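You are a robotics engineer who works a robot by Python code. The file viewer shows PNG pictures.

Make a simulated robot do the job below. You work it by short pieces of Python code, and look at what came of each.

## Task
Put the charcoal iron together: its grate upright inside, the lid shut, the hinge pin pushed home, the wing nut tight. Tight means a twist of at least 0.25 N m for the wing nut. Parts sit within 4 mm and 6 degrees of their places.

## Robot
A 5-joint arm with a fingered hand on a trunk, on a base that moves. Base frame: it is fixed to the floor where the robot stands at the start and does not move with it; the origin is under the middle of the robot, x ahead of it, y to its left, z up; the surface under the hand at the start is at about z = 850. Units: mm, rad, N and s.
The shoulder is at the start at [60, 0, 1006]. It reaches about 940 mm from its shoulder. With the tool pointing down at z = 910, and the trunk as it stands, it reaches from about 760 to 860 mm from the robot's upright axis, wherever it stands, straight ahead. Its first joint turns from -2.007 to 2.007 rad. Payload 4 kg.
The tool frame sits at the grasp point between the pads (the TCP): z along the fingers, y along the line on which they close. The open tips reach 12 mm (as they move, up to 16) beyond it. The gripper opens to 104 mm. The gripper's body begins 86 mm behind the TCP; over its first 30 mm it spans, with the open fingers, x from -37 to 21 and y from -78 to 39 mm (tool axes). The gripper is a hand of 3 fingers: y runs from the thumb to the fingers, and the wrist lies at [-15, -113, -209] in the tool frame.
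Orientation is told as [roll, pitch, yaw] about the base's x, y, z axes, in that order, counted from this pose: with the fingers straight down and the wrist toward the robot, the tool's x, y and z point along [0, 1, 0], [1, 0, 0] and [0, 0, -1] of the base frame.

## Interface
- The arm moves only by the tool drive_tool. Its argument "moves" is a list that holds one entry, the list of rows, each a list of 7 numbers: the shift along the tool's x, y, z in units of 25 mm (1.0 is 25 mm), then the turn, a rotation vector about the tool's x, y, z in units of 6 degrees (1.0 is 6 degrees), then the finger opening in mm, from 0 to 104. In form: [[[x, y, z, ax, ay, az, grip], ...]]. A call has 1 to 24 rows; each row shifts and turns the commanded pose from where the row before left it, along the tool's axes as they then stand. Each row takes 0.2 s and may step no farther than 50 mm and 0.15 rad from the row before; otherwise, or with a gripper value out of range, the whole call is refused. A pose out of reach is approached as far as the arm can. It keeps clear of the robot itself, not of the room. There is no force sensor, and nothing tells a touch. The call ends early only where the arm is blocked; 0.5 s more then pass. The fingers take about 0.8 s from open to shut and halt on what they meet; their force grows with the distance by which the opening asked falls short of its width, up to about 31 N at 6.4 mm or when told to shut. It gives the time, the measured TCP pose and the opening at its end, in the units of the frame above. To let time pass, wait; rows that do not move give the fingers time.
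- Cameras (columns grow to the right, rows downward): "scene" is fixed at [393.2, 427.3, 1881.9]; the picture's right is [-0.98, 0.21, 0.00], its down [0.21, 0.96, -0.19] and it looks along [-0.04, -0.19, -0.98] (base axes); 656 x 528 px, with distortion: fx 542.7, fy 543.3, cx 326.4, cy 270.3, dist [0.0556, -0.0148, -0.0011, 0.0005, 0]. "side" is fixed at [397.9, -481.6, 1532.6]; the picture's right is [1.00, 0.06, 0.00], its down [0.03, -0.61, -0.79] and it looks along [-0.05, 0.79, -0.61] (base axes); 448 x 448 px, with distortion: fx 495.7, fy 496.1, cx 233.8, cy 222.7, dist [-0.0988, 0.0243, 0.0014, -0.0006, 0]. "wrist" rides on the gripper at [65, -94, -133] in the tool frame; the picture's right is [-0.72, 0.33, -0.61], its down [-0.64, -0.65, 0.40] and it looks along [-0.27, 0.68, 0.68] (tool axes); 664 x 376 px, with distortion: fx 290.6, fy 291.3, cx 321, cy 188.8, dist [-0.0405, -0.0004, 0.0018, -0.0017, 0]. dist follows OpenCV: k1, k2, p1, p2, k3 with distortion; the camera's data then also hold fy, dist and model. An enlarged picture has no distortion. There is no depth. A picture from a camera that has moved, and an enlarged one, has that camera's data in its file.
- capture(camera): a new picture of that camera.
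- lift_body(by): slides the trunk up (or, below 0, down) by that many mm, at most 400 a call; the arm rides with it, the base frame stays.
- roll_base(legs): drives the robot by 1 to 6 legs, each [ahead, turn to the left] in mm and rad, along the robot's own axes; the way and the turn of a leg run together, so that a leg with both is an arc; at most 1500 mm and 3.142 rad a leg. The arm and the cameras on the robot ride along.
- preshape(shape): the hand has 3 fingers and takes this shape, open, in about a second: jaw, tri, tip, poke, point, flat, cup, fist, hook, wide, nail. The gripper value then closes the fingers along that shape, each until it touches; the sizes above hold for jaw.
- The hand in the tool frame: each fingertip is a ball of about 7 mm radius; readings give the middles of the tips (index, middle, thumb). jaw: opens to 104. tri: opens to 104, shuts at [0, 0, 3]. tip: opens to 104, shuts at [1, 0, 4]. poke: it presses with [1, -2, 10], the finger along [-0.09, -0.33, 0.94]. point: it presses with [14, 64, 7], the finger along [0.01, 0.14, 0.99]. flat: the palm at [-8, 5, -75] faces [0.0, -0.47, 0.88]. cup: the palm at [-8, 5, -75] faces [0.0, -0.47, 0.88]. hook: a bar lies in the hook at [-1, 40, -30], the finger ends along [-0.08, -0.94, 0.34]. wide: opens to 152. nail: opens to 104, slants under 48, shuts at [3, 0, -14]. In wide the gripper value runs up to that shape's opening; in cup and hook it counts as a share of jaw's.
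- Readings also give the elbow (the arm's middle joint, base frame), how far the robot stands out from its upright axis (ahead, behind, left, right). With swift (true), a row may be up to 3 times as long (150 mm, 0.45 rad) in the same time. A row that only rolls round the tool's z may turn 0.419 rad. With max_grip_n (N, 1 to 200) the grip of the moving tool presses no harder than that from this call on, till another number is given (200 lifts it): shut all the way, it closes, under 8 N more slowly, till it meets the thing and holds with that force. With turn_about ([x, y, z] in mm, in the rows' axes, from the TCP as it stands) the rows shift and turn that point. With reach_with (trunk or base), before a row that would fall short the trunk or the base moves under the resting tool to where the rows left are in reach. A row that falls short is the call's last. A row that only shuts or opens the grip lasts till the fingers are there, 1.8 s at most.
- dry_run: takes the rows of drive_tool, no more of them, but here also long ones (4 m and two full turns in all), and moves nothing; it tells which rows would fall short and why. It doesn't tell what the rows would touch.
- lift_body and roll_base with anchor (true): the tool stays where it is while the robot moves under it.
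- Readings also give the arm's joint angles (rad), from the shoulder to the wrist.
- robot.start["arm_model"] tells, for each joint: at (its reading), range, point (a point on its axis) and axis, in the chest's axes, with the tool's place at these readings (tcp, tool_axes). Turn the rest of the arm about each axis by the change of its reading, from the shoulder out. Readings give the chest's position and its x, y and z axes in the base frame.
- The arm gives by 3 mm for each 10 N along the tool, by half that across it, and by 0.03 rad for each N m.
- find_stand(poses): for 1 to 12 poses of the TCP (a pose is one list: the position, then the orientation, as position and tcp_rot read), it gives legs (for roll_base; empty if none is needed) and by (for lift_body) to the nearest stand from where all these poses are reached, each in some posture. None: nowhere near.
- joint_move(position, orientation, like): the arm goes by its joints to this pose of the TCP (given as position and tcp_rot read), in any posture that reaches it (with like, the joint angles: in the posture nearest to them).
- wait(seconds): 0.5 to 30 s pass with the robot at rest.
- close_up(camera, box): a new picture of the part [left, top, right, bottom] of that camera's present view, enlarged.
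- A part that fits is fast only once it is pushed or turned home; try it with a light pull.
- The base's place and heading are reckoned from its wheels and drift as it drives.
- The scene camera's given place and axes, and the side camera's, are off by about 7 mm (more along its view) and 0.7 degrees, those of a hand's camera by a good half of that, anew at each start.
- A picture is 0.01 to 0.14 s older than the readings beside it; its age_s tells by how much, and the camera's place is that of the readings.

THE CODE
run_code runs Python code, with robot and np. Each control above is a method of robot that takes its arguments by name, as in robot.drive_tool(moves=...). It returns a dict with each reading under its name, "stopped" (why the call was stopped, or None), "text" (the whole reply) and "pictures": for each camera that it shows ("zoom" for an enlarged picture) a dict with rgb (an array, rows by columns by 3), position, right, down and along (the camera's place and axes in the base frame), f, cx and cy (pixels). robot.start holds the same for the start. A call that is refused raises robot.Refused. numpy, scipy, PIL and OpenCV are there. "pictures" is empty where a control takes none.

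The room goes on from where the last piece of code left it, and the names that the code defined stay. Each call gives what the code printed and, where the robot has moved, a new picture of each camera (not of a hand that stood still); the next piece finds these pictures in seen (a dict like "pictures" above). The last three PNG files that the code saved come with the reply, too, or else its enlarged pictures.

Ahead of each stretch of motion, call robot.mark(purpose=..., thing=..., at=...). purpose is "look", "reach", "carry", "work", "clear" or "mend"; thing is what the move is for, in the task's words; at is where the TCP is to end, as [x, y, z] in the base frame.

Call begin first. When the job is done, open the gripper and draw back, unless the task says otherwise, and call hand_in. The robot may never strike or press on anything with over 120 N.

Request:
begin()

```text
The code runs in /workdir/runs/start0.
time: 0.0
position: [443.9, 20.3, 1018.9]
tcp_rot: [0.005, 0.0, 0.004]
width: 103.5
shape: jaw
fingertips: [[5.5, 58.5, 2.4], [-10.6, 58.1, 3.7], [-0.1, -58.9, 2.4]]
joint angles: [-0.01, -0.309, 0.0, 2.302, 0.0, 0.501, 0.009]
elbow: [-6.1, -0.7, 1339.4]
trunk travel left (down, up): [-519.0, 471.0]
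robot x, y, heading: [-3.0, -1.2, 0.0]
stands out: [521.0, 286.0, 326.0, 326.0]
chest position: [-0.2, -0.0, 1005.7]
chest axes: [[1.0, 0.0, 0.0], [0.0, 1.0, -0.0001], [0.0, 0.0001, 1.0]]
at 0 s; pictures: scene, wrist, side
```

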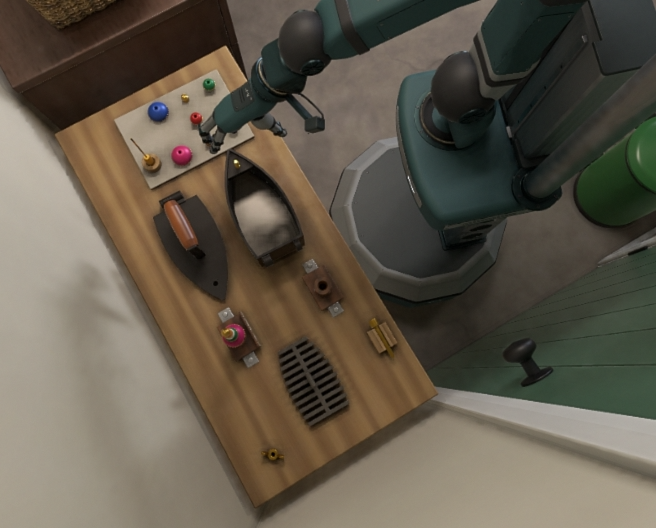

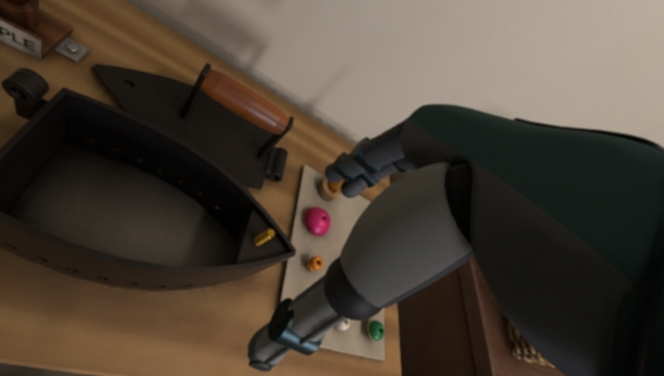

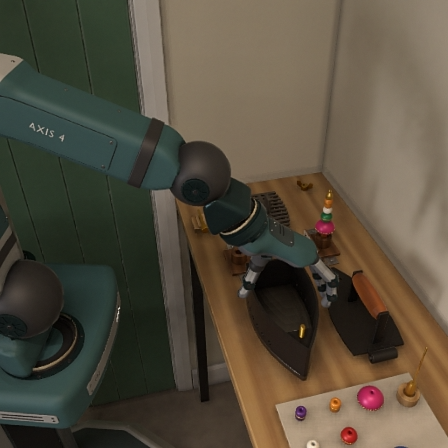

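```python
import json
print({k:v for k,v in robot.start.items() if k not in('pictures','text')})
for c,p in robot.start['pictures'].items():
    print(c,{k:v for k,v in p.items() if k!='rgb'})
from PIL import Image
def cu(cam,box,name):
    r=robot.close_up(camera=cam,box=box)
    p=r['pictures']['zoom']
    Image.fromarray(p['rgb']).save(name+'.png')
    print(name,p['rgb'].shape,{k:v for k,v in p.items() if k!='rgb'})
    return p
Z={}
Z['body']=cu('scene',[190,140,330,280],'body')
Z['lid']=cu('scene',[125,175,265,315],'lid')
Z['grate']=cu('scene',[255,300,405,450],'grate')
```

```text
{'stopped': None, 'time': 0.0, 'position': [443.9, 20.3, 1018.9], 'tcp_rot': [0.005, 0.0, 0.004], 'width': 103.5, 'shape': 'jaw', 'fingertips': [[5.5, 58.5, 2.4], [-10.6, 58.1, 3.7], [-0.1, -58.9, 2.4]], 'joint angles': [-0.01, -0.309, 0.0, 2.302, 0.0, 0.501, 0.009], 'elbow': [-6.1, -0.7, 1339.4], 'trunk travel left (down, up)': [-519.0, 471.0], 'robot x, y, heading': [-3.0, -1.2, 0.0], 'stands out': [521.0, 286.0, 326.0, 326.0], 'chest position': [-0.2, -0.0, 1005.7], 'chest axes': [[1.0, 0.0, 0.0], [0.0, 1.0, -0.0001], [0.0, 0.0001, 1.0]], 'arm_model': {'at': [-0.01117, -0.3084, 0.0, 2.30279, 0.0, 0.50143, 0.00925], 'range': [[-1.95477, 1.95477], [-0.31416, 2.70526], [0.0, 0.0], [0.03491, 2.56563], [0.0, 0.0], [-2.00713, 2.00713], [-3.00197, 3.00197]], 'point': [[60.0, -0.1, -99.9], [60.0, -0.1, 0.1], [29.1, -0.4, 97.1], [-7.4, -0.9, 334.8], [111.4, 0.5, 322.2], [331.2, 2.9, 223.1], [373.3, 3.4, 167.2]], 'axis': [[0.0, 0.0001, -1.0], [-0.0112, 0.9999, 0.0001], [0.0, 0.0, 0.0], [-0.0112, 0.9999, 0.0001], [0.0, 0.0, 0.0], [-0.0112, 0.9999, 0.0001], [0.6018, 0.0068, -0.7986]], 'slides': [False, False, False, False, False, False, False], 'tcp': [444.6, 19.7, 13.9], 'tool_axes': [[-0.0039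, 1.0, 0.0056], [1.0, 0.0039, 0.0], [0.0, 0.0056, -1.0]]}}
scene {'position': array([ 393.2,  427.3, 1881.9]), 'right': array([-0.9767,  0.2146,  0.    ]), 'down': array([ 0.2105,  0.958 , -0.1949]), 'along': array([-0.0418, -0.1903, -0.9808]), 'f': 542.7, 'cx': 326.4, 'cy': 270.3, 'fy': 543.3, 'dist': array([ 0.0556, -0.0148, -0.0011,  0.0005,  0.    ]), 'model': 'radial', 'age_s': 0.082}
wrist {'position': array([ 350.7,   81.9, 1152.2]), 'right': array([ 0.3283, -0.7214,  0.6096]), 'down': array([-0.6508, -0.6406, -0.4076]), 'along': array([ 0.6846, -0.2629, -0.6799]), 'f': 290.6, 'cx': 321.0, 'cy': 188.8, 'fy': 291.3, 'dist': array([-0.0405, -0.0004,  0.0018, -0.0017,  0.    ]), 'model': 'radial', 'age_s': 0.036}
side {'position': array([ 397.9, -481.6, 1532.6]), 'right': array([0.9984, 0.0572, 0.    ]), 'down': array([ 0.0349, -0.6096, -0.7919]), 'along': array([-0.0453,  0.7906, -0.6106]), 'f': 495.7, 'cx': 233.8, 'cy': 222.7, 'fy': 496.1, 'dist': array([-0.0988,  0.0243,  0.0014, -0.0006,  0.    ]), 'model': 'radial', 'age_s': 0.069}
body (527, 656, 3) {'position': array([ 393.2,  427.3, 1881.9]), 'right': array([-0.9767,  0.2146,  0.    ]), 'down': array([ 0.2105,  0.958 , -0.1949]), 'along': array([-0.0418, -0.1903, -0.9808]), 'f': 2054.8, 'cx': 578.5, 'cy': 490.6, 'age_s': 0.082}
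lid (527, 656, 3) {'position': array([ 393.2,  427.3, 1881.9]), 'right': array([-0.9767,  0.2146,  0.    ]), 'down': array([ 0.2105,  0.958 , -0.1949]), 'along': array([-0.0418, -0.1903, -0.9808]), 'f': 2051.2, 'cx': 821.6, 'cy': 358.5, 'age_s': 0.082}
grate (527, 656, 3) {'position': array([ 393.2,  427.3, 1881.9]), 'right': array([-0.9767,  0.2146,  0.    ]), 'down': array([ 0.2105,  0.958 , -0.1949]), 'along': array([-0.0418, -0.1903, -0.9808]), 'f': 1921.4, 'cx': 315.2, 'cy': -105.2, 'age_s': 0.082}
at 0 s; pictures: body.png, lid.png, grate.png
```

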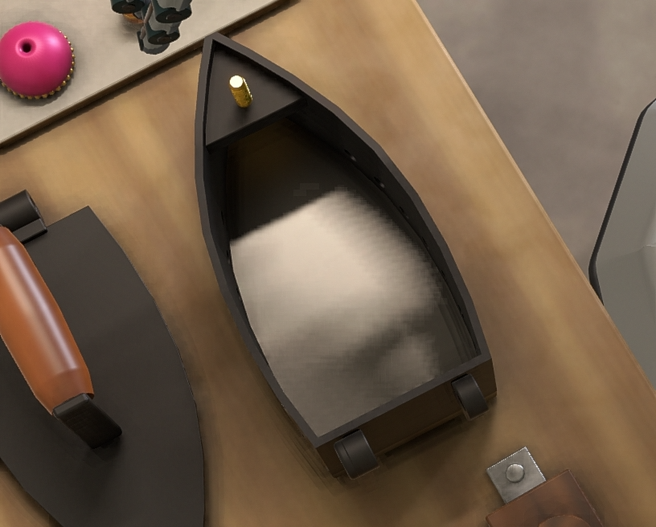

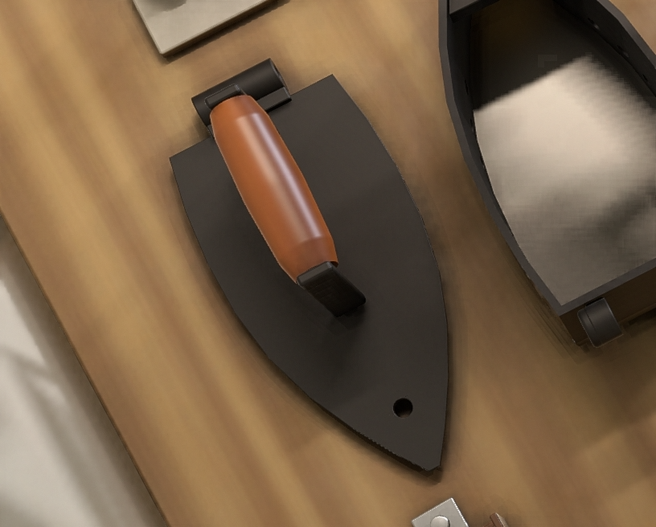

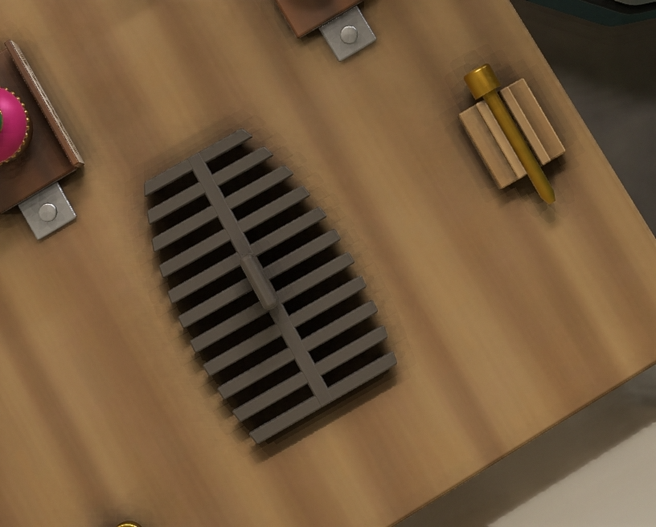

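```python
Z['nut']=cu('scene',[245,430,305,480],'nut')
Z['pin']=cu('scene',[345,305,420,370],'pin')
Z['sbody']=cu('side',[230,250,410,390],'sbody')
```

```text
nut (527, 656, 3) {'position': array([ 393.2,  427.3, 1881.9]), 'right': array([-0.9767,  0.2146,  0.    ]), 'down': array([ 0.2105,  0.958 , -0.1949]), 'along': array([-0.0418, -0.1903, -0.9808]), 'f': 5808.5, 'cx': 875.3, 'cy': -1699.7, 'age_s': 0.082}
pin (527, 656, 3) {'position': array([ 393.2,  427.3, 1881.9]), 'right': array([-0.9767,  0.2146,  0.    ]), 'down': array([ 0.2105,  0.958 , -0.1949]), 'along': array([-0.0418, -0.1903, -0.9808]), 'f': 4416.5, 'cx': -127.7, 'cy': -282.0, 'age_s': 0.082}
sbody (448, 448, 3) {'position': array([ 397.9, -481.6, 1532.6]), 'right': array([0.9984, 0.0572, 0.    ]), 'down': array([ 0.0349, -0.6096, -0.7919]), 'along': array([-0.0453,  0.7906, -0.6106]), 'f': 1205.8, 'cx': 9.1, 'cy': -17.1, 'age_s': 0.069}
at 0 s; pictures: nut.png, pin.png, sbody.png
```

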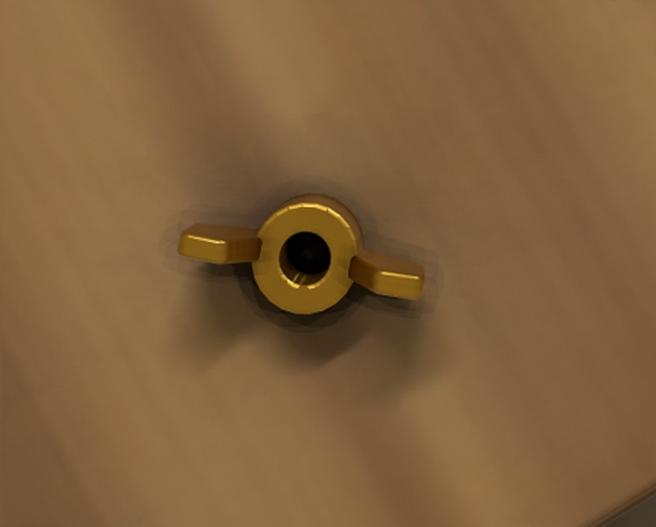

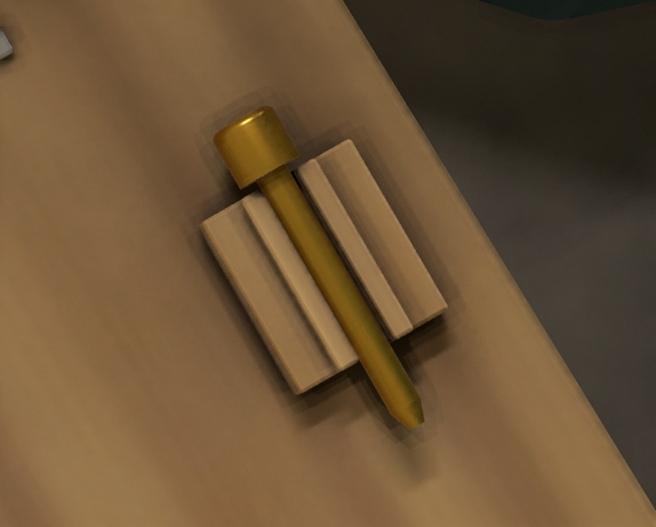

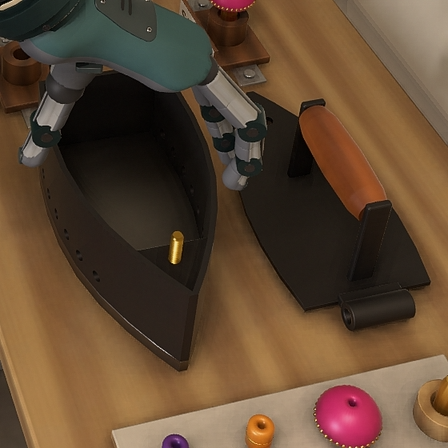

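```python
Z['sfar']=cu('side',[180,160,340,280],'sfar')
Z['wr1']=cu('wrist',[0,30,320,300],'wr1')
Z['mid']=cu('scene',[200,240,360,380],'mid')
```

```text
sfar (448, 448, 3) {'position': array([ 397.9, -481.6, 1532.6]), 'right': array([0.9984, 0.0572, 0.    ]), 'down': array([ 0.0349, -0.6096, -0.7919]), 'along': array([-0.0453,  0.7906, -0.6106]), 'f': 1380.4, 'cx': 150.2, 'cy': 231.6, 'age_s': 0.069}
wr1 (377, 664, 3) {'position': array([ 350.7,   81.9, 1152.2]), 'right': array([ 0.3283, -0.7214,  0.6096]), 'down': array([-0.6508, -0.6406, -0.4076]), 'along': array([ 0.6846, -0.2629, -0.6799]), 'f': 379.9, 'cx': 504.4, 'cy': 223.9, 'age_s': 0.036}
mid (527, 656, 3) {'position': array([ 393.2,  427.3, 1881.9]), 'right': array([-0.9767,  0.2146,  0.    ]), 'down': array([ 0.2105,  0.958 , -0.1949]), 'along': array([-0.0418, -0.1903, -0.9808]), 'f': 2050.1, 'cx': 502.5, 'cy': 114.1, 'age_s': 0.082}
at 0 s; pictures: sfar.png, wr1.png, mid.png
```

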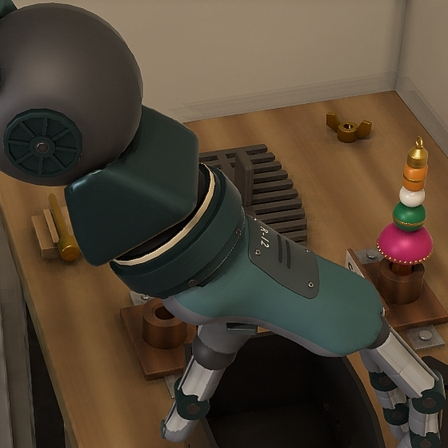

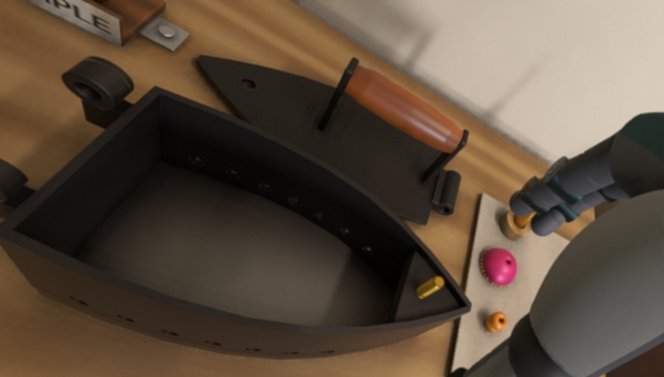

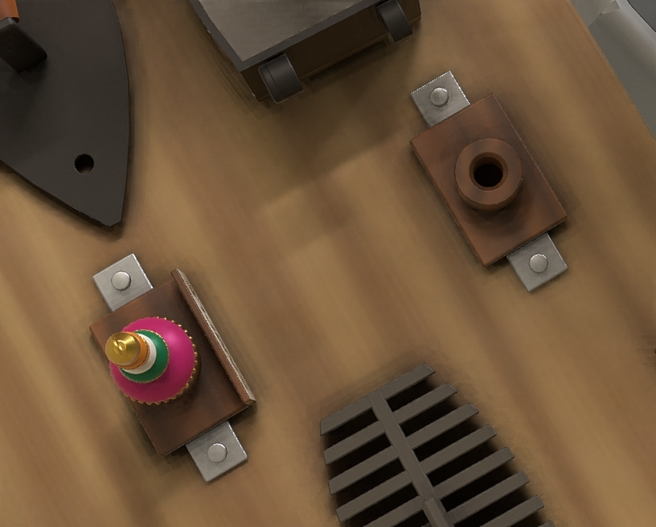

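```python
import cv2, pickle
from scipy.spatial.transform import Rotation as Rot
from scipy.optimize import least_squares
np.set_printoptions(precision=3,suppress=True,linewidth=160)
def cu(cam,box,name,save=True):
    r=robot.close_up(camera=cam,box=box)
    p=r['pictures']['zoom']; p['cam']=cam; p['rd']={k:v for k,v in r.items() if k not in('pictures','text')}
    if save: Image.fromarray(p['rgb']).save(name+'.png')
    Z[name]=p
    return p
def camR(p): 
    M=np.array([p['right'],p['down'],p['along']],float)
    u,s,vt=np.linalg.svd(M); return u@vt
def Kof(p): return np.array([[p['f'],0,p['cx']],[0,p.get('fy',p['f']),p['cy']],[0,0,1.]])
def ray(p,uv):
    d=p.get('dist',None)
    if d is not None:
        xy=cv2.undistortPoints(np.array(uv,float).reshape(1,1,2),Kof(p),np.array(d,float)).ravel()
    else: xy=np.array([(uv[0]-p['cx'])/p['f'],(uv[1]-p['cy'])/p.get('fy',p['f'])])
    v=camR(p).T@np.array([xy[0],xy[1],1.]); return np.array(p['position'],float),v/np.linalg.norm(v)
def onz(p,uv,z):
    o,v=ray(p,uv); return o+v*(z-o[2])/v[2]
def tri(*obs):
    A=np.zeros((3,3));b=np.zeros(3);rs=[]
    for p,uv in obs:
        o,v=ray(p,uv);M=np.eye(3)-np.outer(v,v);A+=M;b+=M@o;rs.append((o,M))
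    X=np.linalg.solve(A,b); return X,[round(float(np.linalg.norm(M@(X-o))),1) for o,M in rs]
def show(p,name,gamma=0.55,scale=1,crop=None):
    im=(255*(p['rgb']/255.)**gamma).astype(np.uint8)
    if crop is not None: im=im[crop[1]:crop[3],crop[0]:crop[2]]
    if scale!=1: im=cv2.resize(im,None,fx=scale,fy=scale,interpolation=cv2.INTER_CUBIC)
    Image.fromarray(im).save(name+'.png')
for k in ['body','lid','grate','nut','pin','mid']: Z[k]['cam']='scene'
for k in ['sbody','sfar']: Z[k]['cam']='side'
Z['wr1']['cam']='wrist'; Z['wr1']['rd']=robot.start
p=cu('scene',[240,205,330,280],'hinge',0); show(p,'hinge')
p=cu('wrist',[0,50,140,240],'whinge',0); show(p,'whinge',scale=1)
p=cu('side',[325,265,410,370],'slid',0); show(p,'slid',scale=2)
```

```text
at 0 s; pictures: hinge.png, whinge.png, slid.png
```

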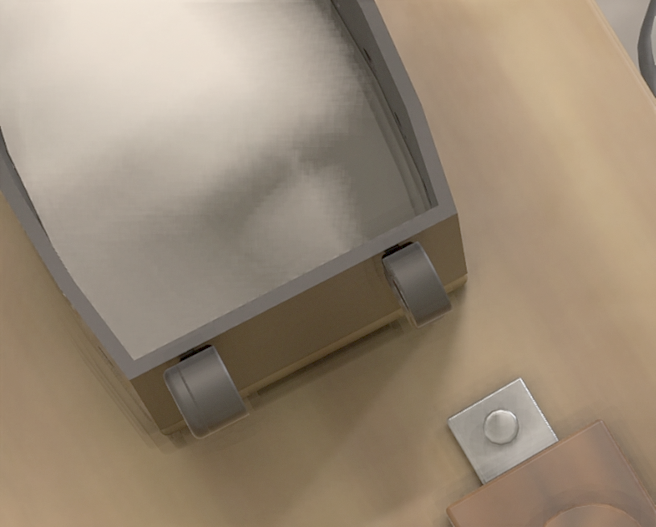

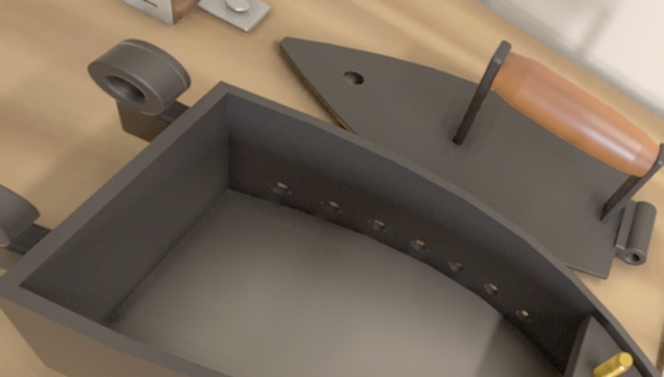

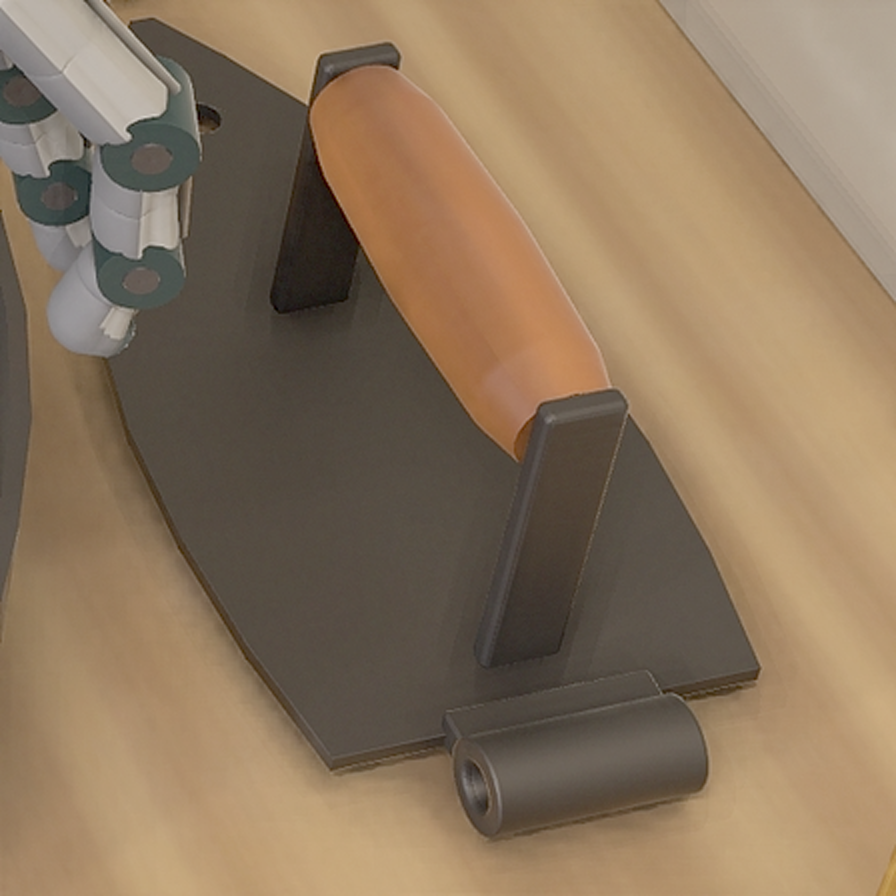

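```python
p=cu('scene',[190,115,290,195],'nose',0); show(p,'nose',0.7)
p=cu('side',[255,305,335,385],'snose',0); show(p,'snose',0.6,scale=2)
p=cu('wrist',[215,150,355,290],'wnose',0); show(p,'wnose',0.6)
```

```text
at 0 s; pictures: nose.png, snose.png, wnose.png
```

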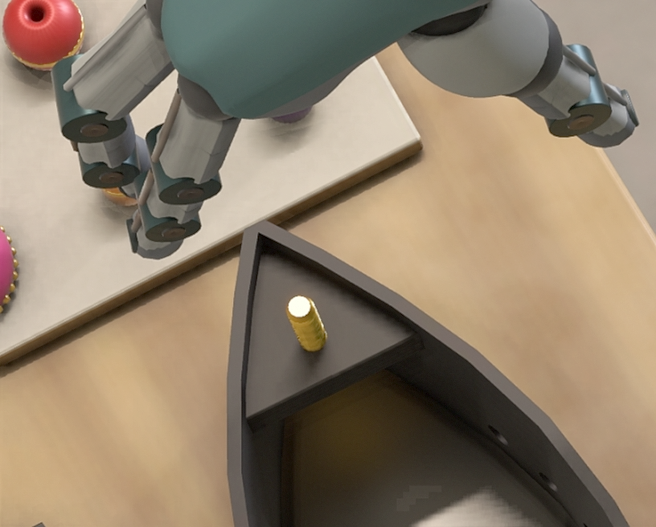

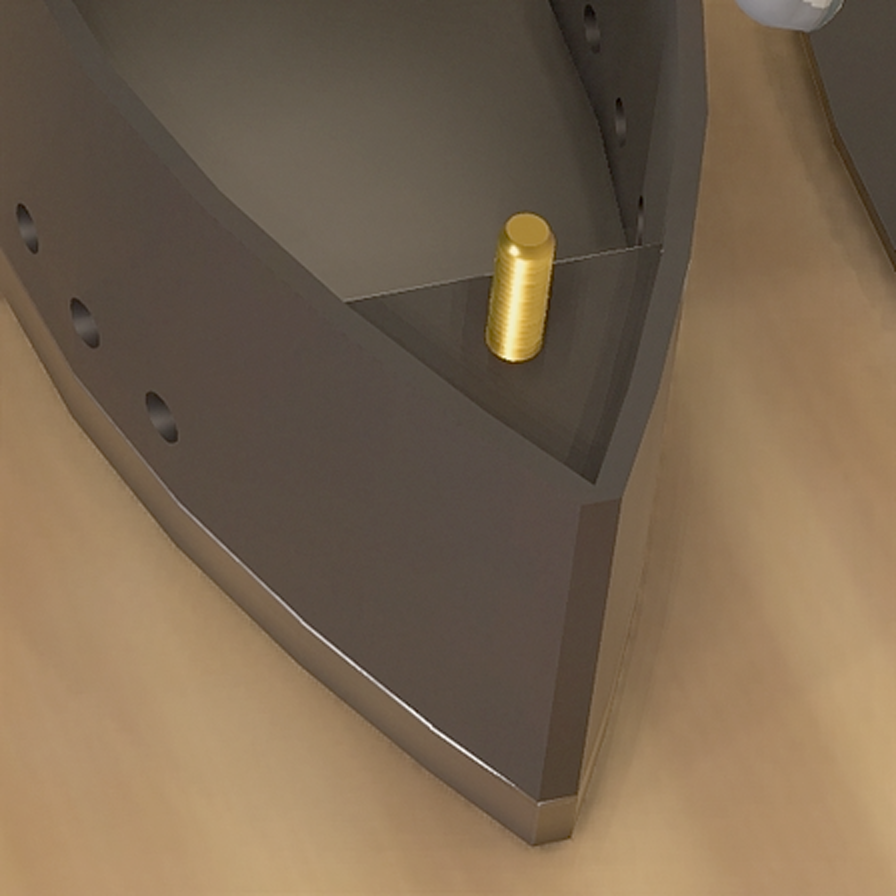

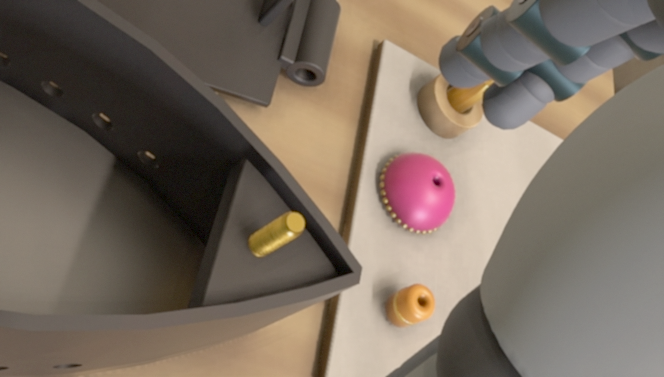

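```python
p=cu('side',[240,165,315,240],'sgrate',0); show(p,'sgrate',0.6,scale=2)
p=cu('side',[175,185,250,260],'spin',0); show(p,'spin',0.7,scale=2)
p=cu('scene',[140,180,230,255],'lidrear',0); show(p,'lidrear',0.6)
```

```text
at 0 s; pictures: sgrate.png, spin.png, lidrear.png
```

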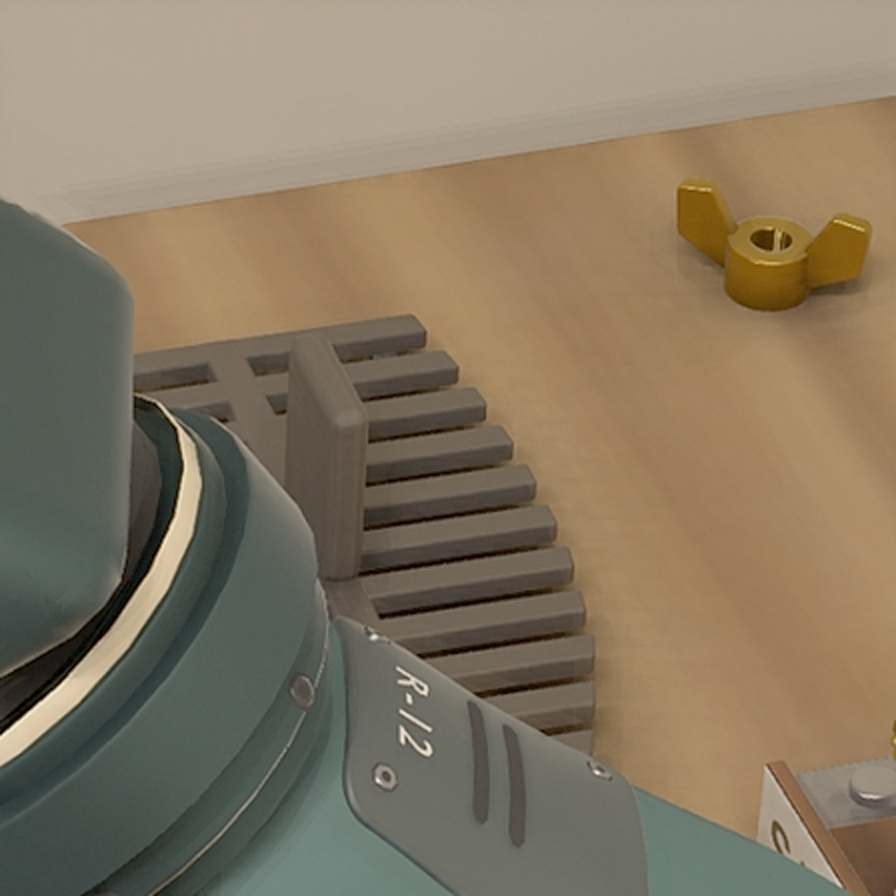

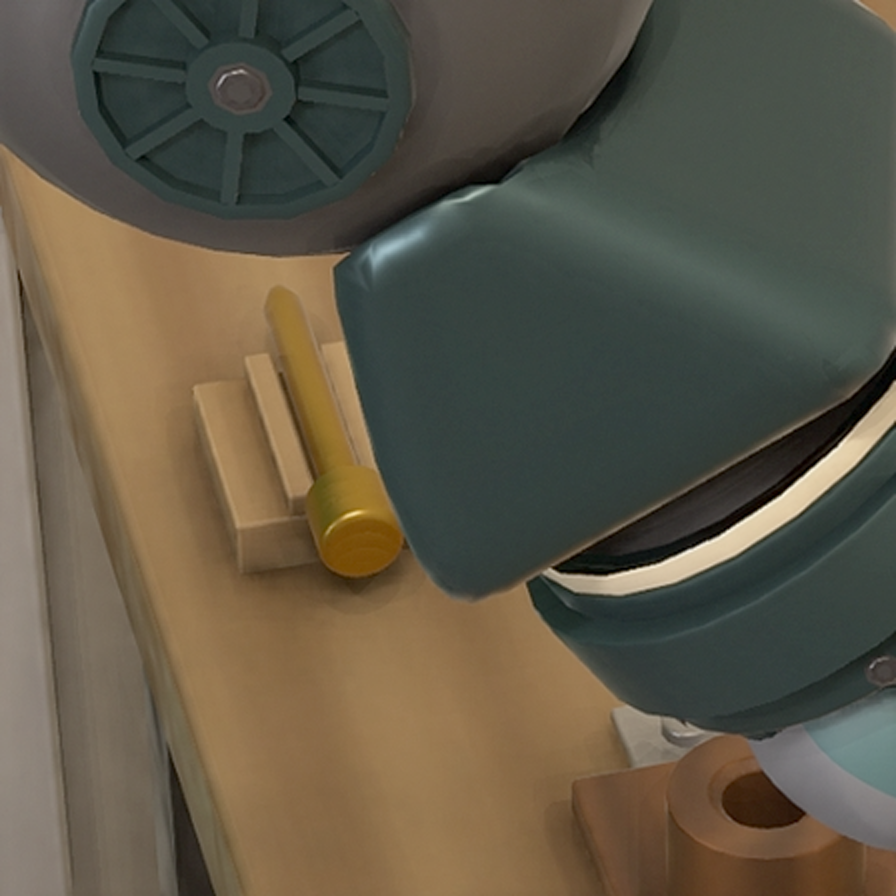

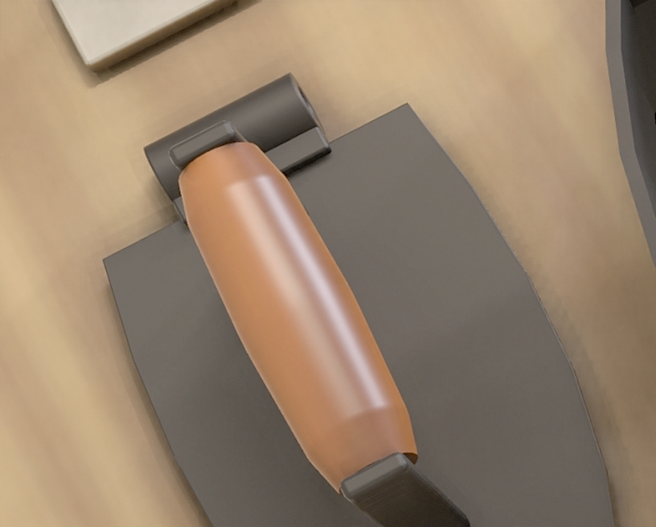

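```python
R0=np.array([[0,1,0],[1,0,0],[0,0,-1.]]).T  # columns: tool axes in base
def Rtool(rpy): return Rot.from_euler('xyz',rpy).as_matrix()@R0
def rpy_of(R): return Rot.from_matrix(R@R0.T).as_euler('xyz')
def pose(rd): return np.array(rd['position'],float),Rtool(rd['tcp_rot'])
print(pose(robot.start))
def h(u,v): return ((u+.5)/2-.5,(v+.5)/2-.5)
OBS={}
def ob(name,pic,uv,s=1.0): OBS.setdefault(name,[]).append((pic,uv,s))
ob('stud','nose',(299.5,306.5));ob('stud','snose',h(528,230));ob('stud','wnose',(294.5,222))
ob('bnose_in','nose',(259,233));ob('bnose_in','snose',h(595,485));ob('bnose_in','wnose',(353,272))
ob('lid_rn','lidrear',(408,103));ob('lid_rn','slid',h(331,759));ob('lid_rn','wnose',(267,102),1.5)
ob('lid_rf','lidrear',(104,260));ob('lid_rf','slid',h(760,669))
ob('lid_hole','lid',(403,407));ob('lid_hole','whinge',(353.5,78));ob('lid_hole','slid',h(203,118),2)
ob('lid_nose','lid',(435,470),1.5);ob('lid_nose','slid',h(143,20),1.5);ob('lid_nose','whinge',(282,40),1.5)
ob('nut','nut',(305,259),2);ob('nut','sgrate',h(771,238))
ob('pintip','pin',(415,423),3);ob('pintip','spin',h(281,290),2)
ob('cr1','pin',(350,141),2);ob('cr1','spin',h(238,527));ob('cr2','pin',(445,306),2);ob('cr2','spin',h(196,386))
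ob('b_rf','hinge',(131,379));ob('b_rf','whinge',(222,81))
ob('b_rf_in','hinge',(134,360));ob('b_rf_in','whinge',(227,93))
ob('b_rn_in','hinge',(438,206));ob('b_rn_in','whinge',(19,286))
ob('pink','body',(27,46));ob('pink','sbody',(353,400));ob('pink','wnose',(437,181))
ob('blk','nose',(247,417),1.5);ob('blk','snose',h(661,244),1.5);ob('blk','wnose',(245,159),1.5)
ob('board','lidrear',(92,66),2);ob('board','wnose',(382,41),1.5)
ob('post_r','lidrear',(203,143),2);ob('post_r','slid',h(583,401),2)
ob('post_f','lidrear',(375,474),2);ob('post_f','slid',h(360,54),2);ob('post_f','whinge',(500,50),3)
KNOWN={}  # name -> (reading, point in tool frame, stand)
KNOWN['th0']=(robot.start,[-0.1,-58.9,2.4],0); ob('th0','nose',(607,123),6); ob('th0','sbody',(33,153),4)
KNOWN['ix0']=(robot.start,[5.5,58.5,2.4],0); ob('ix0','nose',(159,236),6); ob('ix0','wnose',(468,60),6)
KNOWN['md0']=(robot.start,[-10.6,58.1,3.7],0); ob('md0','slid',h(88,318),5); ob('md0','wnose',(508,105),6)
for k in Z: Z[k].setdefault('stand',0)
CAL=dict(scene=np.zeros(6),side=np.zeros(6),wrist=np.zeros(6),stand={0:np.zeros(3)})
def standT(s,cal):
    # reckoned frame -> true frame
    d=cal['stand'].get(s,np.zeros(3)); c=np.array([480,200,0.])
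    R=Rot.from_rotvec([0,0,d[2]/1000]).as_matrix(); return R,c-R@c+np.array([d[0],d[1],0])
def corr(p,cal=None):
    cal=cal or CAL
    d=cal[p['cam']]; Rc=p.setdefault('_R',camR(p)).T; o=np.array(p['position'],float)
    o=o+Rc@d[:3]; Rc=Rc@Rot.from_rotvec(d[3:]/1000).as_matrix()
    if p['cam']=='wrist':
        Rs,ts=standT(p['stand'],cal); o=Rs@o+ts; Rc=Rs@Rc
    return o,Rc
def cp(p):
    o,Rc=corr(p); q=dict(p); q.update(position=o,right=Rc[:,0],down=Rc[:,1],along=Rc[:,2]); return q
def proj(p,X,cal=None):
    o,Rc=corr(p,cal); Y=(np.atleast_2d(X)-o)@Rc; xy=Y[:,:2]/Y[:,2:]
    d=p.get('dist',None)
    if d is not None:
        x,y=xy.T; r2=x*x+y*y; k=1+d[0]*r2+d[1]*r2*r2
        xy=np.c_[x*k+2*d[2]*x*y+d[3]*(r2+2*x*x),y*k+d[2]*(r2+2*y*y)+2*d[3]*x*y]
    return xy*[p['f'],p.get('fy',p['f'])]+[p['cx'],p['cy']]
PTS={}
def BA(verbose=True):
    names=[n for n in OBS if n not in KNOWN and len(OBS[n])>1]
    st=[s for s in CAL['stand'] if s!=0]
    X0=[PTS[n] if n in PTS else tri(*[(cp(Z[a]),uv) for a,uv,s in OBS[n]])[0] for n in names]
    x0=np.r_[CAL['scene'],CAL['side'],CAL['wrist'],np.ravel([CAL['stand'][s] for s in st]),np.ravel(X0)]
    n0=18+3*len(st)
    def un(x):
        cal=dict(scene=x[:6],side=x[6:12],wrist=x[12:18],stand={0:np.zeros(3)})
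        for i,s in enumerate(st): cal['stand'][s]=x[18+3*i:21+3*i]
        return cal,dict(zip(names,x[n0:].reshape(-1,3)))
    def f(x,det=False):
        cal,P=un(x); r=[];D=[]
        for n,(rd,pt,s) in KNOWN.items():
            t,R=pose(rd); Rs,ts=standT(s,cal); P[n]=Rs@(t+R@np.array(pt))+ts
        for n in P:
            for a,uv,s in OBS.get(n,[]):
                e=(proj(Z[a],P[n],cal)[0]-uv); r.append(e/s); D.append((n,a,e))
        r+= [x[:6]/[5,5,8,9,9,9],x[6:12]/[5,5,8,9,9,9],x[12:18]/[3,3,4,5,5,5]]
        for i,s in enumerate(st): r.append(x[18+3*i:21+3*i]/[10,10,20])
        return D if det else np.concatenate(r)
    s=least_squares(f,x0,loss='soft_l1',f_scale=2); cal,P=un(s.x); CAL.update(cal); PTS.update(P)
    if verbose:
        print(CAL); 
        for n in P: print(n,P[n].round(1),end='; ')
        print('\nbig:',[(n,a,e.round(1)) for n,a,e in f(s.x,True) if np.abs(e).max()>2.5])
BA()
```

```text
(array([ 443.9,   20.3, 1018.9]), array([[-0.004,  1.   , -0.   ],
       [ 1.   ,  0.004,  0.005],
       [ 0.005,  0.   , -1.   ]]))
{'scene': array([ -3.363,  -1.795,   1.531, -10.284,   1.588,  -8.509]), 'side': array([ 1.178, -1.018, -3.222, -1.678,  0.387,  1.652]), 'wrist': array([-2.326,  3.324,  4.165, -0.374,  3.816, -1.388]), 'stand': {0: array([0., 0., 0.])}}
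stud [476.2  24.  946.7]; bnose_in [485.   -6.8 930.8]; lid_rn [570.4  38.6 861. ]; lid_rf [659.9  65.7 860.6]; lid_hole [564.6 218.6 861.3]; lid_nose [554.8 252.8 859.9]; nut [515.8 545.1 863.6]; pintip [266.9 423.4 868.1]; cr1 [266.1 357.7 862.3]; cr2 [253.4 399.  862.9]; b_rf [473.3 204.5 930.5]; b_rf_in [471.4 200.  930.4]; b_rn_in [387.8 176.3 930.1]; pink [584.1 -45.2 881.3]; blk [498.5  43.1 922.8]; board [655.7   8.2 857.3]; post_r [610.8  66.8 936.4]; post_f [581.8 162.  936.3]; 
big: [('th0', 'nose', array([-5.1, -2.5])), ('ix0', 'nose', array([-2.2, -5.8])), ('ix0', 'wnose', array([-5.3,  2.9])), ('md0', 'slid', array([-1.1, -2.8])), ('md0', 'wnose', array([-7. , -0.3]))]
at 0 s; pictures: none, as the robot has not moved
```

```python
S0=dict(robot.start['pictures']['scene']); S0['cam']='scene'; S0['stand']=0; Z['S0']=S0
D0=dict(robot.start['pictures']['side']); D0['cam']='side'; D0['stand']=0; Z['D0']=D0
def oz(n,uv,z): return onz(cp(Z[n]),uv,z).round(1)
for uv in [(55,134),(225,46),(438,394),(256,506)]: print('table',oz('S0',uv,855))
for uv in [(438,385),(600,264),(656,240),(331,212),(420,303),(506,225),(575,180),(245,85)]: print('floor',uv,oz('S0',uv,0))
print('knob',oz('S0',(520,350),1000),oz('S0',(540,378),1000))
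print('grate');
for uv in [(145,186),(247,130),(395,357),(255,440)]: print(oz('grate',uv,868))
print('body')
for uv in [(207,36),(217,33),(490,356),(315,447),(195,160),(203,235),(450,243),(415,185)]: print(oz('body',uv,930.5))
print('nose bottom',tri((cp(Z['snose']),h(534,845)),(cp(Z['nose']),(244,228))))
o,v=ray(cp(Z['snose']),h(552,841)); print([ (o+v*(y-o[1])/v[1]).round(1) for y in (-8,-10,-12)])
print('nose top',oz('snose',h(601,501),930.7))
print('sample top',tri((cp(Z['mid']),(123,347)),(cp(Z['sfar']),(419,139))))
print('socket',tri((cp(Z['mid']),(488,172)),(cp(Z['spin']),h(765,790))))
print('spike',tri((cp(Z['S0']),(132,139)),(cp(Z['D0']),(427,347))))
p=cu('scene',[270,340,360,415],'gratec',0); p['stand']=0; show(p,'gratec',0.6)
show(S0,'S0',0.7,scale=2)
```

```text
table [ 823.  -142.7  855. ]
table [ 460.4 -265.4  855. ]
table [200.2 504.9 855. ]
table [561.8 624.2 855. ]
floor (438, 385) [ 29.6 543.2   0. ]
floor (600, 264) [-622.2  255.4    0. ]
floor (656, 240) [-834.8  213.     0. ]
floor (331, 212) [ 256.9 -125.2    0. ]
floor (420, 303) [ 22.2 260.4   0. ]
floor (506, 225) [-342.6   51.5    0. ]
floor (575, 180) [-625.9  -58.4    0. ]
floor (245, 85) [ 469.4 -670.6    0. ]
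knob [  83.5  453.5 1000. ] [  65.   501.9 1000. ]
grate
[472.3 371.8 868. ]
[414.5 354.3 868. ]
[363.4 483.5 868. ]
[441.9 509.  868. ]
body
[487.6  -9.2 930.5]
[482.5  -9.8 930.5]
[383.9 177.9 930.5]
[473.6 204.3 930.5]
[504.4  52.5 930.5]
[507.2  90.6 930.5]
[391.6 119.  930.5]
[402.5  86.9 930.5]
nose bottom (array([486.47 , -30.622, 882.534]), [7.0, 7.0])
[array([486. ,  -8. , 850.5]), array([485.6, -10. , 853.4]), array([485.3, -12. , 856.3])]
nose top [485.6  -9.5 930.7]
sample top (array([540.441, 328.339, 995.892]), [0.9, 0.9])
socket (array([366.989, 268.311, 881.039]), [0.1, 0.1])
spike (array([643.385, -38.084, 982.006]), [1.1, 1.1])
at 0 s; pictures: gratec.png, S0.png
```

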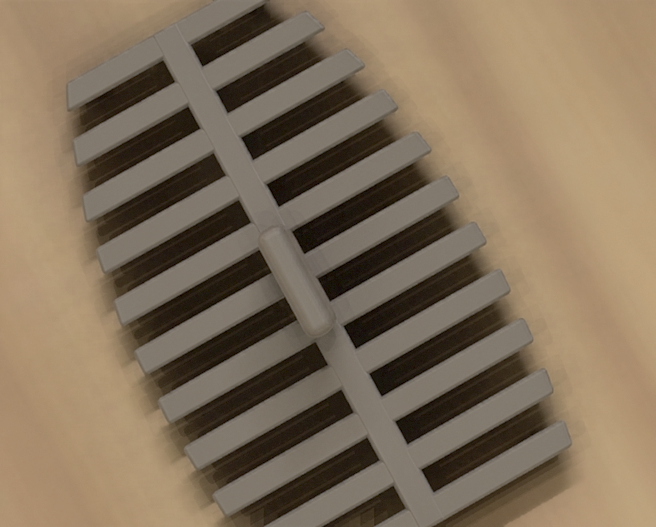

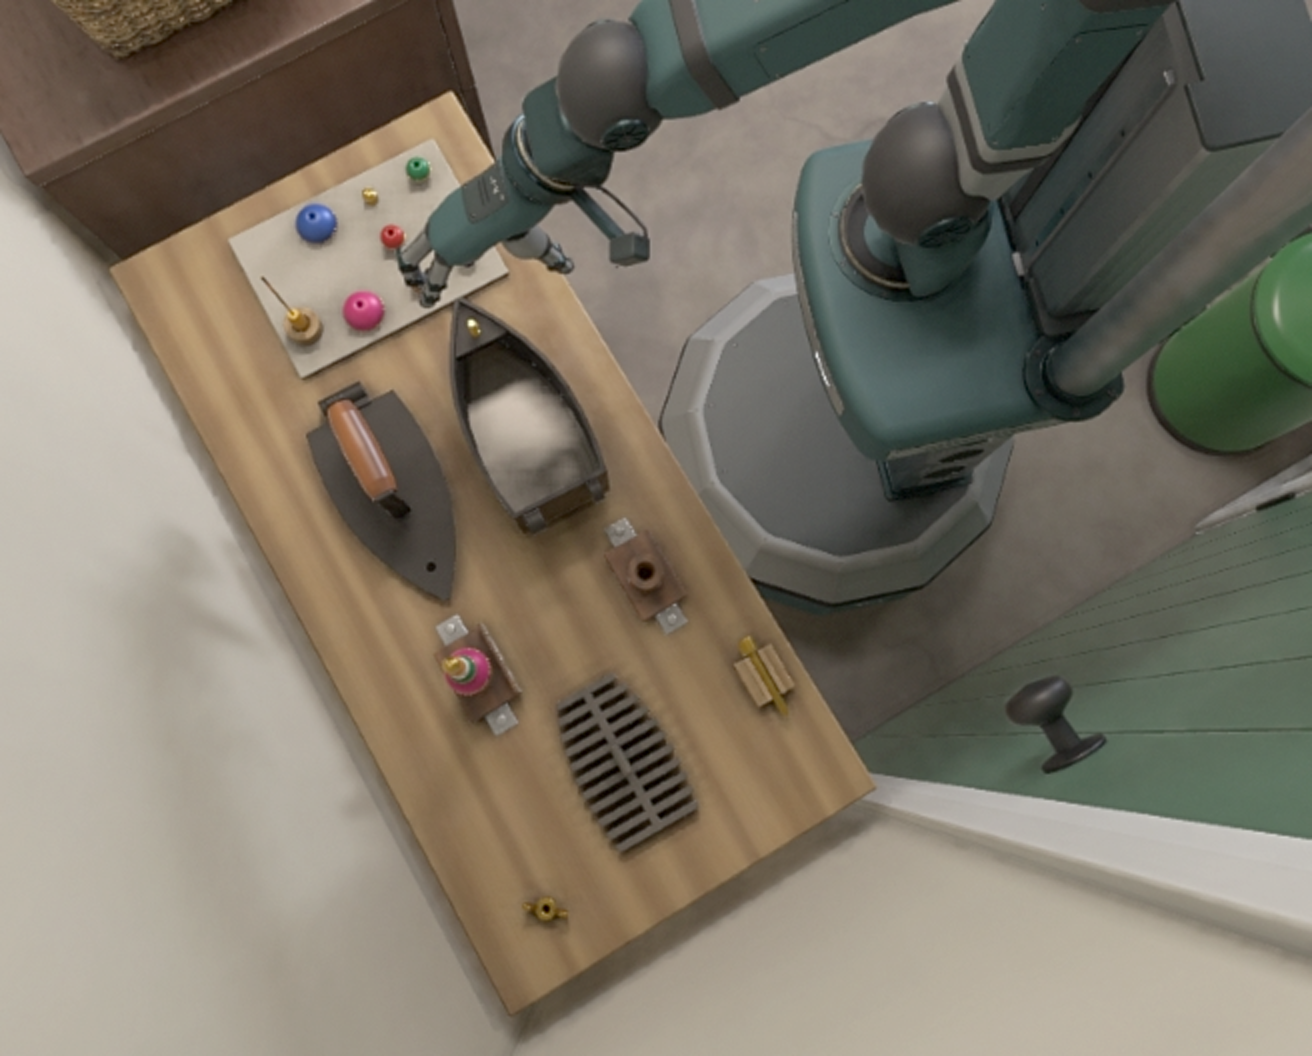

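```python
AM=robot.start['arm_model']
q0=np.array(AM['at']); JP=np.array(AM['point']); JA=np.array(AM['axis']); RNG=np.array(AM['range'])
IDX=[0,1,3,5,6]
TA=np.array(AM['tool_axes']).T; u_,s_,vt_=np.linalg.svd(TA); TA=u_@vt_
def fk_chest(q,pts=False):
    R=np.eye(3);t=np.zeros(3);P=[]
    for i in IDX:
        P.append(R@JP[i]+t)
        Ri=Rot.from_rotvec(JA[i]/np.linalg.norm(JA[i])*(q[i]-q0[i])).as_matrix()
        t=R@(JP[i]-Ri@JP[i])+t; R=R@Ri
    return (R@np.array(AM['tcp'])+t,R@TA,P) if pts else (R@np.array(AM['tcp'])+t,R@TA)
A_T=TA.T@JA[6]/np.linalg.norm(JA[6]); W_T=TA.T@(JP[5]-np.array(AM['tcp']))
print('roll axis in tool',A_T,'wrist in tool',W_T)
L1=np.linalg.norm(JP[3]-JP[1]);L2=np.linalg.norm(JP[5]-JP[3]);print(L1,L2)
def chest(rd): return np.array(rd['chest position'],float),np.array(rd['chest axes'],float).T
def mkchest(x,y,hd,z): return np.array([x,y,z],float),Rot.from_rotvec([0,0,hd]).as_matrix()
def shoulder(ch): return ch[0]+ch[1]@np.array([60,0,0.])
def Rz(a): return Rot.from_rotvec([0,0,a]).as_matrix()
def Ry(a): return Rot.from_rotvec([0,a,0]).as_matrix()
def Rx(a): return Rot.from_rotvec([a,0,0]).as_matrix()
TH0=np.arctan2(A_T[1],A_T[2])
RV=Ry(TH0)@R0   # roll axis vertical, fingers side outward
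print('RV a',RV@A_T,np.degrees(TH0))
def Rman(az,th,ro): return Rz(az)@Ry(-th)@Rz(ro)@RV   # th: lean of the roll axis outward, ro: roll (ccw from above)
def man(P,th,ro,ch):
    S=shoulder(ch); w=Ry(-th)@Rz(ro)@RV@W_T; d=np.array(P)[:2]-S[:2]
    az=np.arctan2(d[1],d[0])+np.arcsin(w[1]/np.linalg.norm(d))
    return Rman(az,th,ro)
def unman(P,R,ch):
    S=shoulder(ch); W=np.array(P)+R@W_T; az=np.arctan2(*(W-S)[[1,0]])
    a=Rz(-az)@R@A_T; th=np.arctan2(a[0],-a[2]); off=np.arcsin(a[1])
    M=Ry(th)@Rz(-az)@R@RV.T; ro=np.arctan2(M[1,0]-M[0,1],M[0,0]+M[1,1])
    return az,th,ro,off
def ik(P,R,ch):
    az,th,ro,off=unman(P,R,ch); S=shoulder(ch); W=np.array(P)+R@W_T
    r=np.linalg.norm((W-S)[:2]); z=(W-S)[2]; d=np.hypot(r,z)
    if d>L1+L2: return None
    e1=np.arctan2(z,r)+np.arccos((L1**2+d*d-L2**2)/(2*L1*d)); e2=np.arctan2(z-L1*np.sin(e1),r-L1*np.cos(e1))
    d1=JP[3]-JP[1]; d2=JP[5]-JP[3]; e10=np.arctan2(d1[2],d1[0]); e20=np.arctan2(d2[2],d2[0])
    hd=np.arctan2(ch[1][1,0],ch[1][0,0]); q=q0.copy()
    q[0]=-((az-hd+np.pi)%(2*np.pi)-np.pi); q[1]+=e10-e1; q[3]+=(e20-e2)-(e10-e1); q[5]+=(TH0-th)-(e20-e2); q[6]=-ro
    return q
def margin(q): return None if q is None else round(float(min(min(q[i]-RNG[i,0],RNG[i,1]-q[i]) for i in IDX)),2)
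ch=chest(robot.start); P,R=pose(robot.start)
print(unman(P,R,ch),ik(P,R,ch),robot.start['joint angles'])
Pt=np.array([423,431,890.]);Rt=man(Pt,0.5,1.0,ch);q=ik(Pt,Rt,ch);pp,rr=fk_chest(q);print(q,ch[0]+pp,np.degrees(Rot.from_matrix(rr@Rt.T).magnitude()))
def row(P0,Ra,P1,Rb,g): return list(np.r_[Ra.T@(P1-P0)/25,Rot.from_matrix(Ra.T@Rb).as_rotvec()/np.radians(6),g])
def dry(P0,Ra,L,g=60):
    rows=[]
    for P1,Rb in L: rows.append([float(x) for x in row(P0,Ra,P1,Rb,g)]);P0,Ra=P1,Rb
    return robot.dry_run(moves=[rows])['text']
for Pt,th,ro in [([450,115,890.],TH0,0),([423,431,890.],TH0,0),([596,114,925.],0,0),([516,545,862.],TH0,0),([283,347,868.],0.8,-0.8)]:
    Pt=np.array(Pt);Rt=man(Pt,th,ro,ch);print(Pt,ik(Pt,Rt,ch),margin(ik(Pt,Rt,ch)));print(dry(P,R,[(Pt,Rt)]))
Pt=np.array([450,115,950.])
for e in (0.03,0.08,0.15): print(e,dry(P,R,[(Pt,Rz(e)@man(Pt,TH0,0,ch))]))
```

```text
roll axis in tool [-0.     0.602  0.799] wrist in tool [ -15.186 -113.462 -209.29 ]
341.4198148907002 356.56877317005757
RV a [-0. -0. -1.] 37.00048738011217
(np.float64(0.013350205388734201), np.float64(0.6457949445048291), np.float64(-0.010476420176578852), np.float64(-0.0016532943374202376)) [-0.013 -0.309  0.     2.305  0.     0.5    0.01 ] [-0.01, -0.309, 0.0, 2.302, 0.0, 0.501, 0.009]
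[-0.909  0.428  0.     1.8    0.     0.413 -1.   ] [422.985 430.937 890.16 ] 0.00937733222238543
[450. 115. 890.] [-0.249 -0.007  0.     2.444  0.     0.059 -0.   ] 0.12
every row is in reach
fingertips at the last pose, as now bent (base frame): [[505.0, 135.0, 888.0], [511.0, 118.0, 887.0], [394.0, 100.0, 889.0]]
[423. 431. 890.] [-0.844  0.379  0.     1.919  0.     0.198  0.   ] 0.65
would fall short: row 1 (row 1: the arm can't take that pose from this posture; short by 361.0 mm and 0.681 rad; another posture of the arm reaches the last pose; with reach_with the robot looks for a place from which the rows are in reach)
fingertips at the last pose, as now bent (base frame): [[458.0, 478.0, 888.0], [471.0, 467.0, 887.0], [385.0, 386.0, 889.0]]
[596. 114. 925.] [-0.182  0.663  0.     1.268  0.     1.211  0.   ] 0.8
every row is in reach
fingertips at the last pose, as now bent (base frame): [[639.0, 127.0, 888.0], [643.0, 111.0, 887.0], [549.0, 105.0, 959.0]]
[516. 545. 862.] [-0.852  0.804  0.     1.284  0.     0.408  0.   ] 1.1
would fall short: row 1 (row 1: the arm can't take that pose from this posture; short by 509.0 mm and 0.785 rad; another posture of the arm reaches the last pose; with reach_with the robot looks for a place from which the rows are in reach)
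fingertips at the last pose, as now bent (base frame): [[550.0, 592.0, 860.0], [564.0, 582.0, 859.0], [478.0, 500.0, 861.0]]
[283. 347. 868.] [-0.912  0.064  0.     2.612  0.    -0.334  0.8  ] -0.05
would fall short: row 1 (row 1: joint 2 at its end (1 is at the shoulder); short by 382.0 mm and 0.593 rad; the last pose is in reach with the trunk moved by -100.0 mm; with reach_with the robot looks for a place from which the rows are in reach)
fingertips at the last pose, as now bent (base frame): [[337.0, 370.0, 868.0], [342.0, 357.0, 858.0], [227.0, 330.0, 868.0]]
0.03 every row is in reach
fingertips at the last pose, as now bent (base frame): [[505.0, 136.0, 948.0], [511.0, 120.0, 947.0], [394.0, 98.0, 949.0]]
0.08 would fall short: row 1 (row 1: the arm can't take that pose from this posture; short by 47.0 mm and 0.14 rad; no clear posture reaches the last pose from here; it does with the tool turned by [-0.175, 0.489, 0.0] rad about the base axes; with reach_with the robot looks for a place from which the rows are in reach)
fingertips at the last pose, as now bent (base frame): [[504.0, 139.0, 948.0], [510.0, 123.0, 947.0], [395.0, 95.0, 949.0]]
0.15 would fall short: row 1 (row 1: joint 2 at its end (1 is at the shoulder); short by 86.0 mm and 0.314 rad; no clear posture reaches the last pose from here; with reach_with the robot looks for a place from which the rows are in reach)
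fingertips at the last pose, as now bent (base frame): [[502.0, 143.0, 948.0], [509.0, 127.0, 947.0], [396.0, 92.0, 949.0]]
at 0 s; pictures: scene, wrist, side
```

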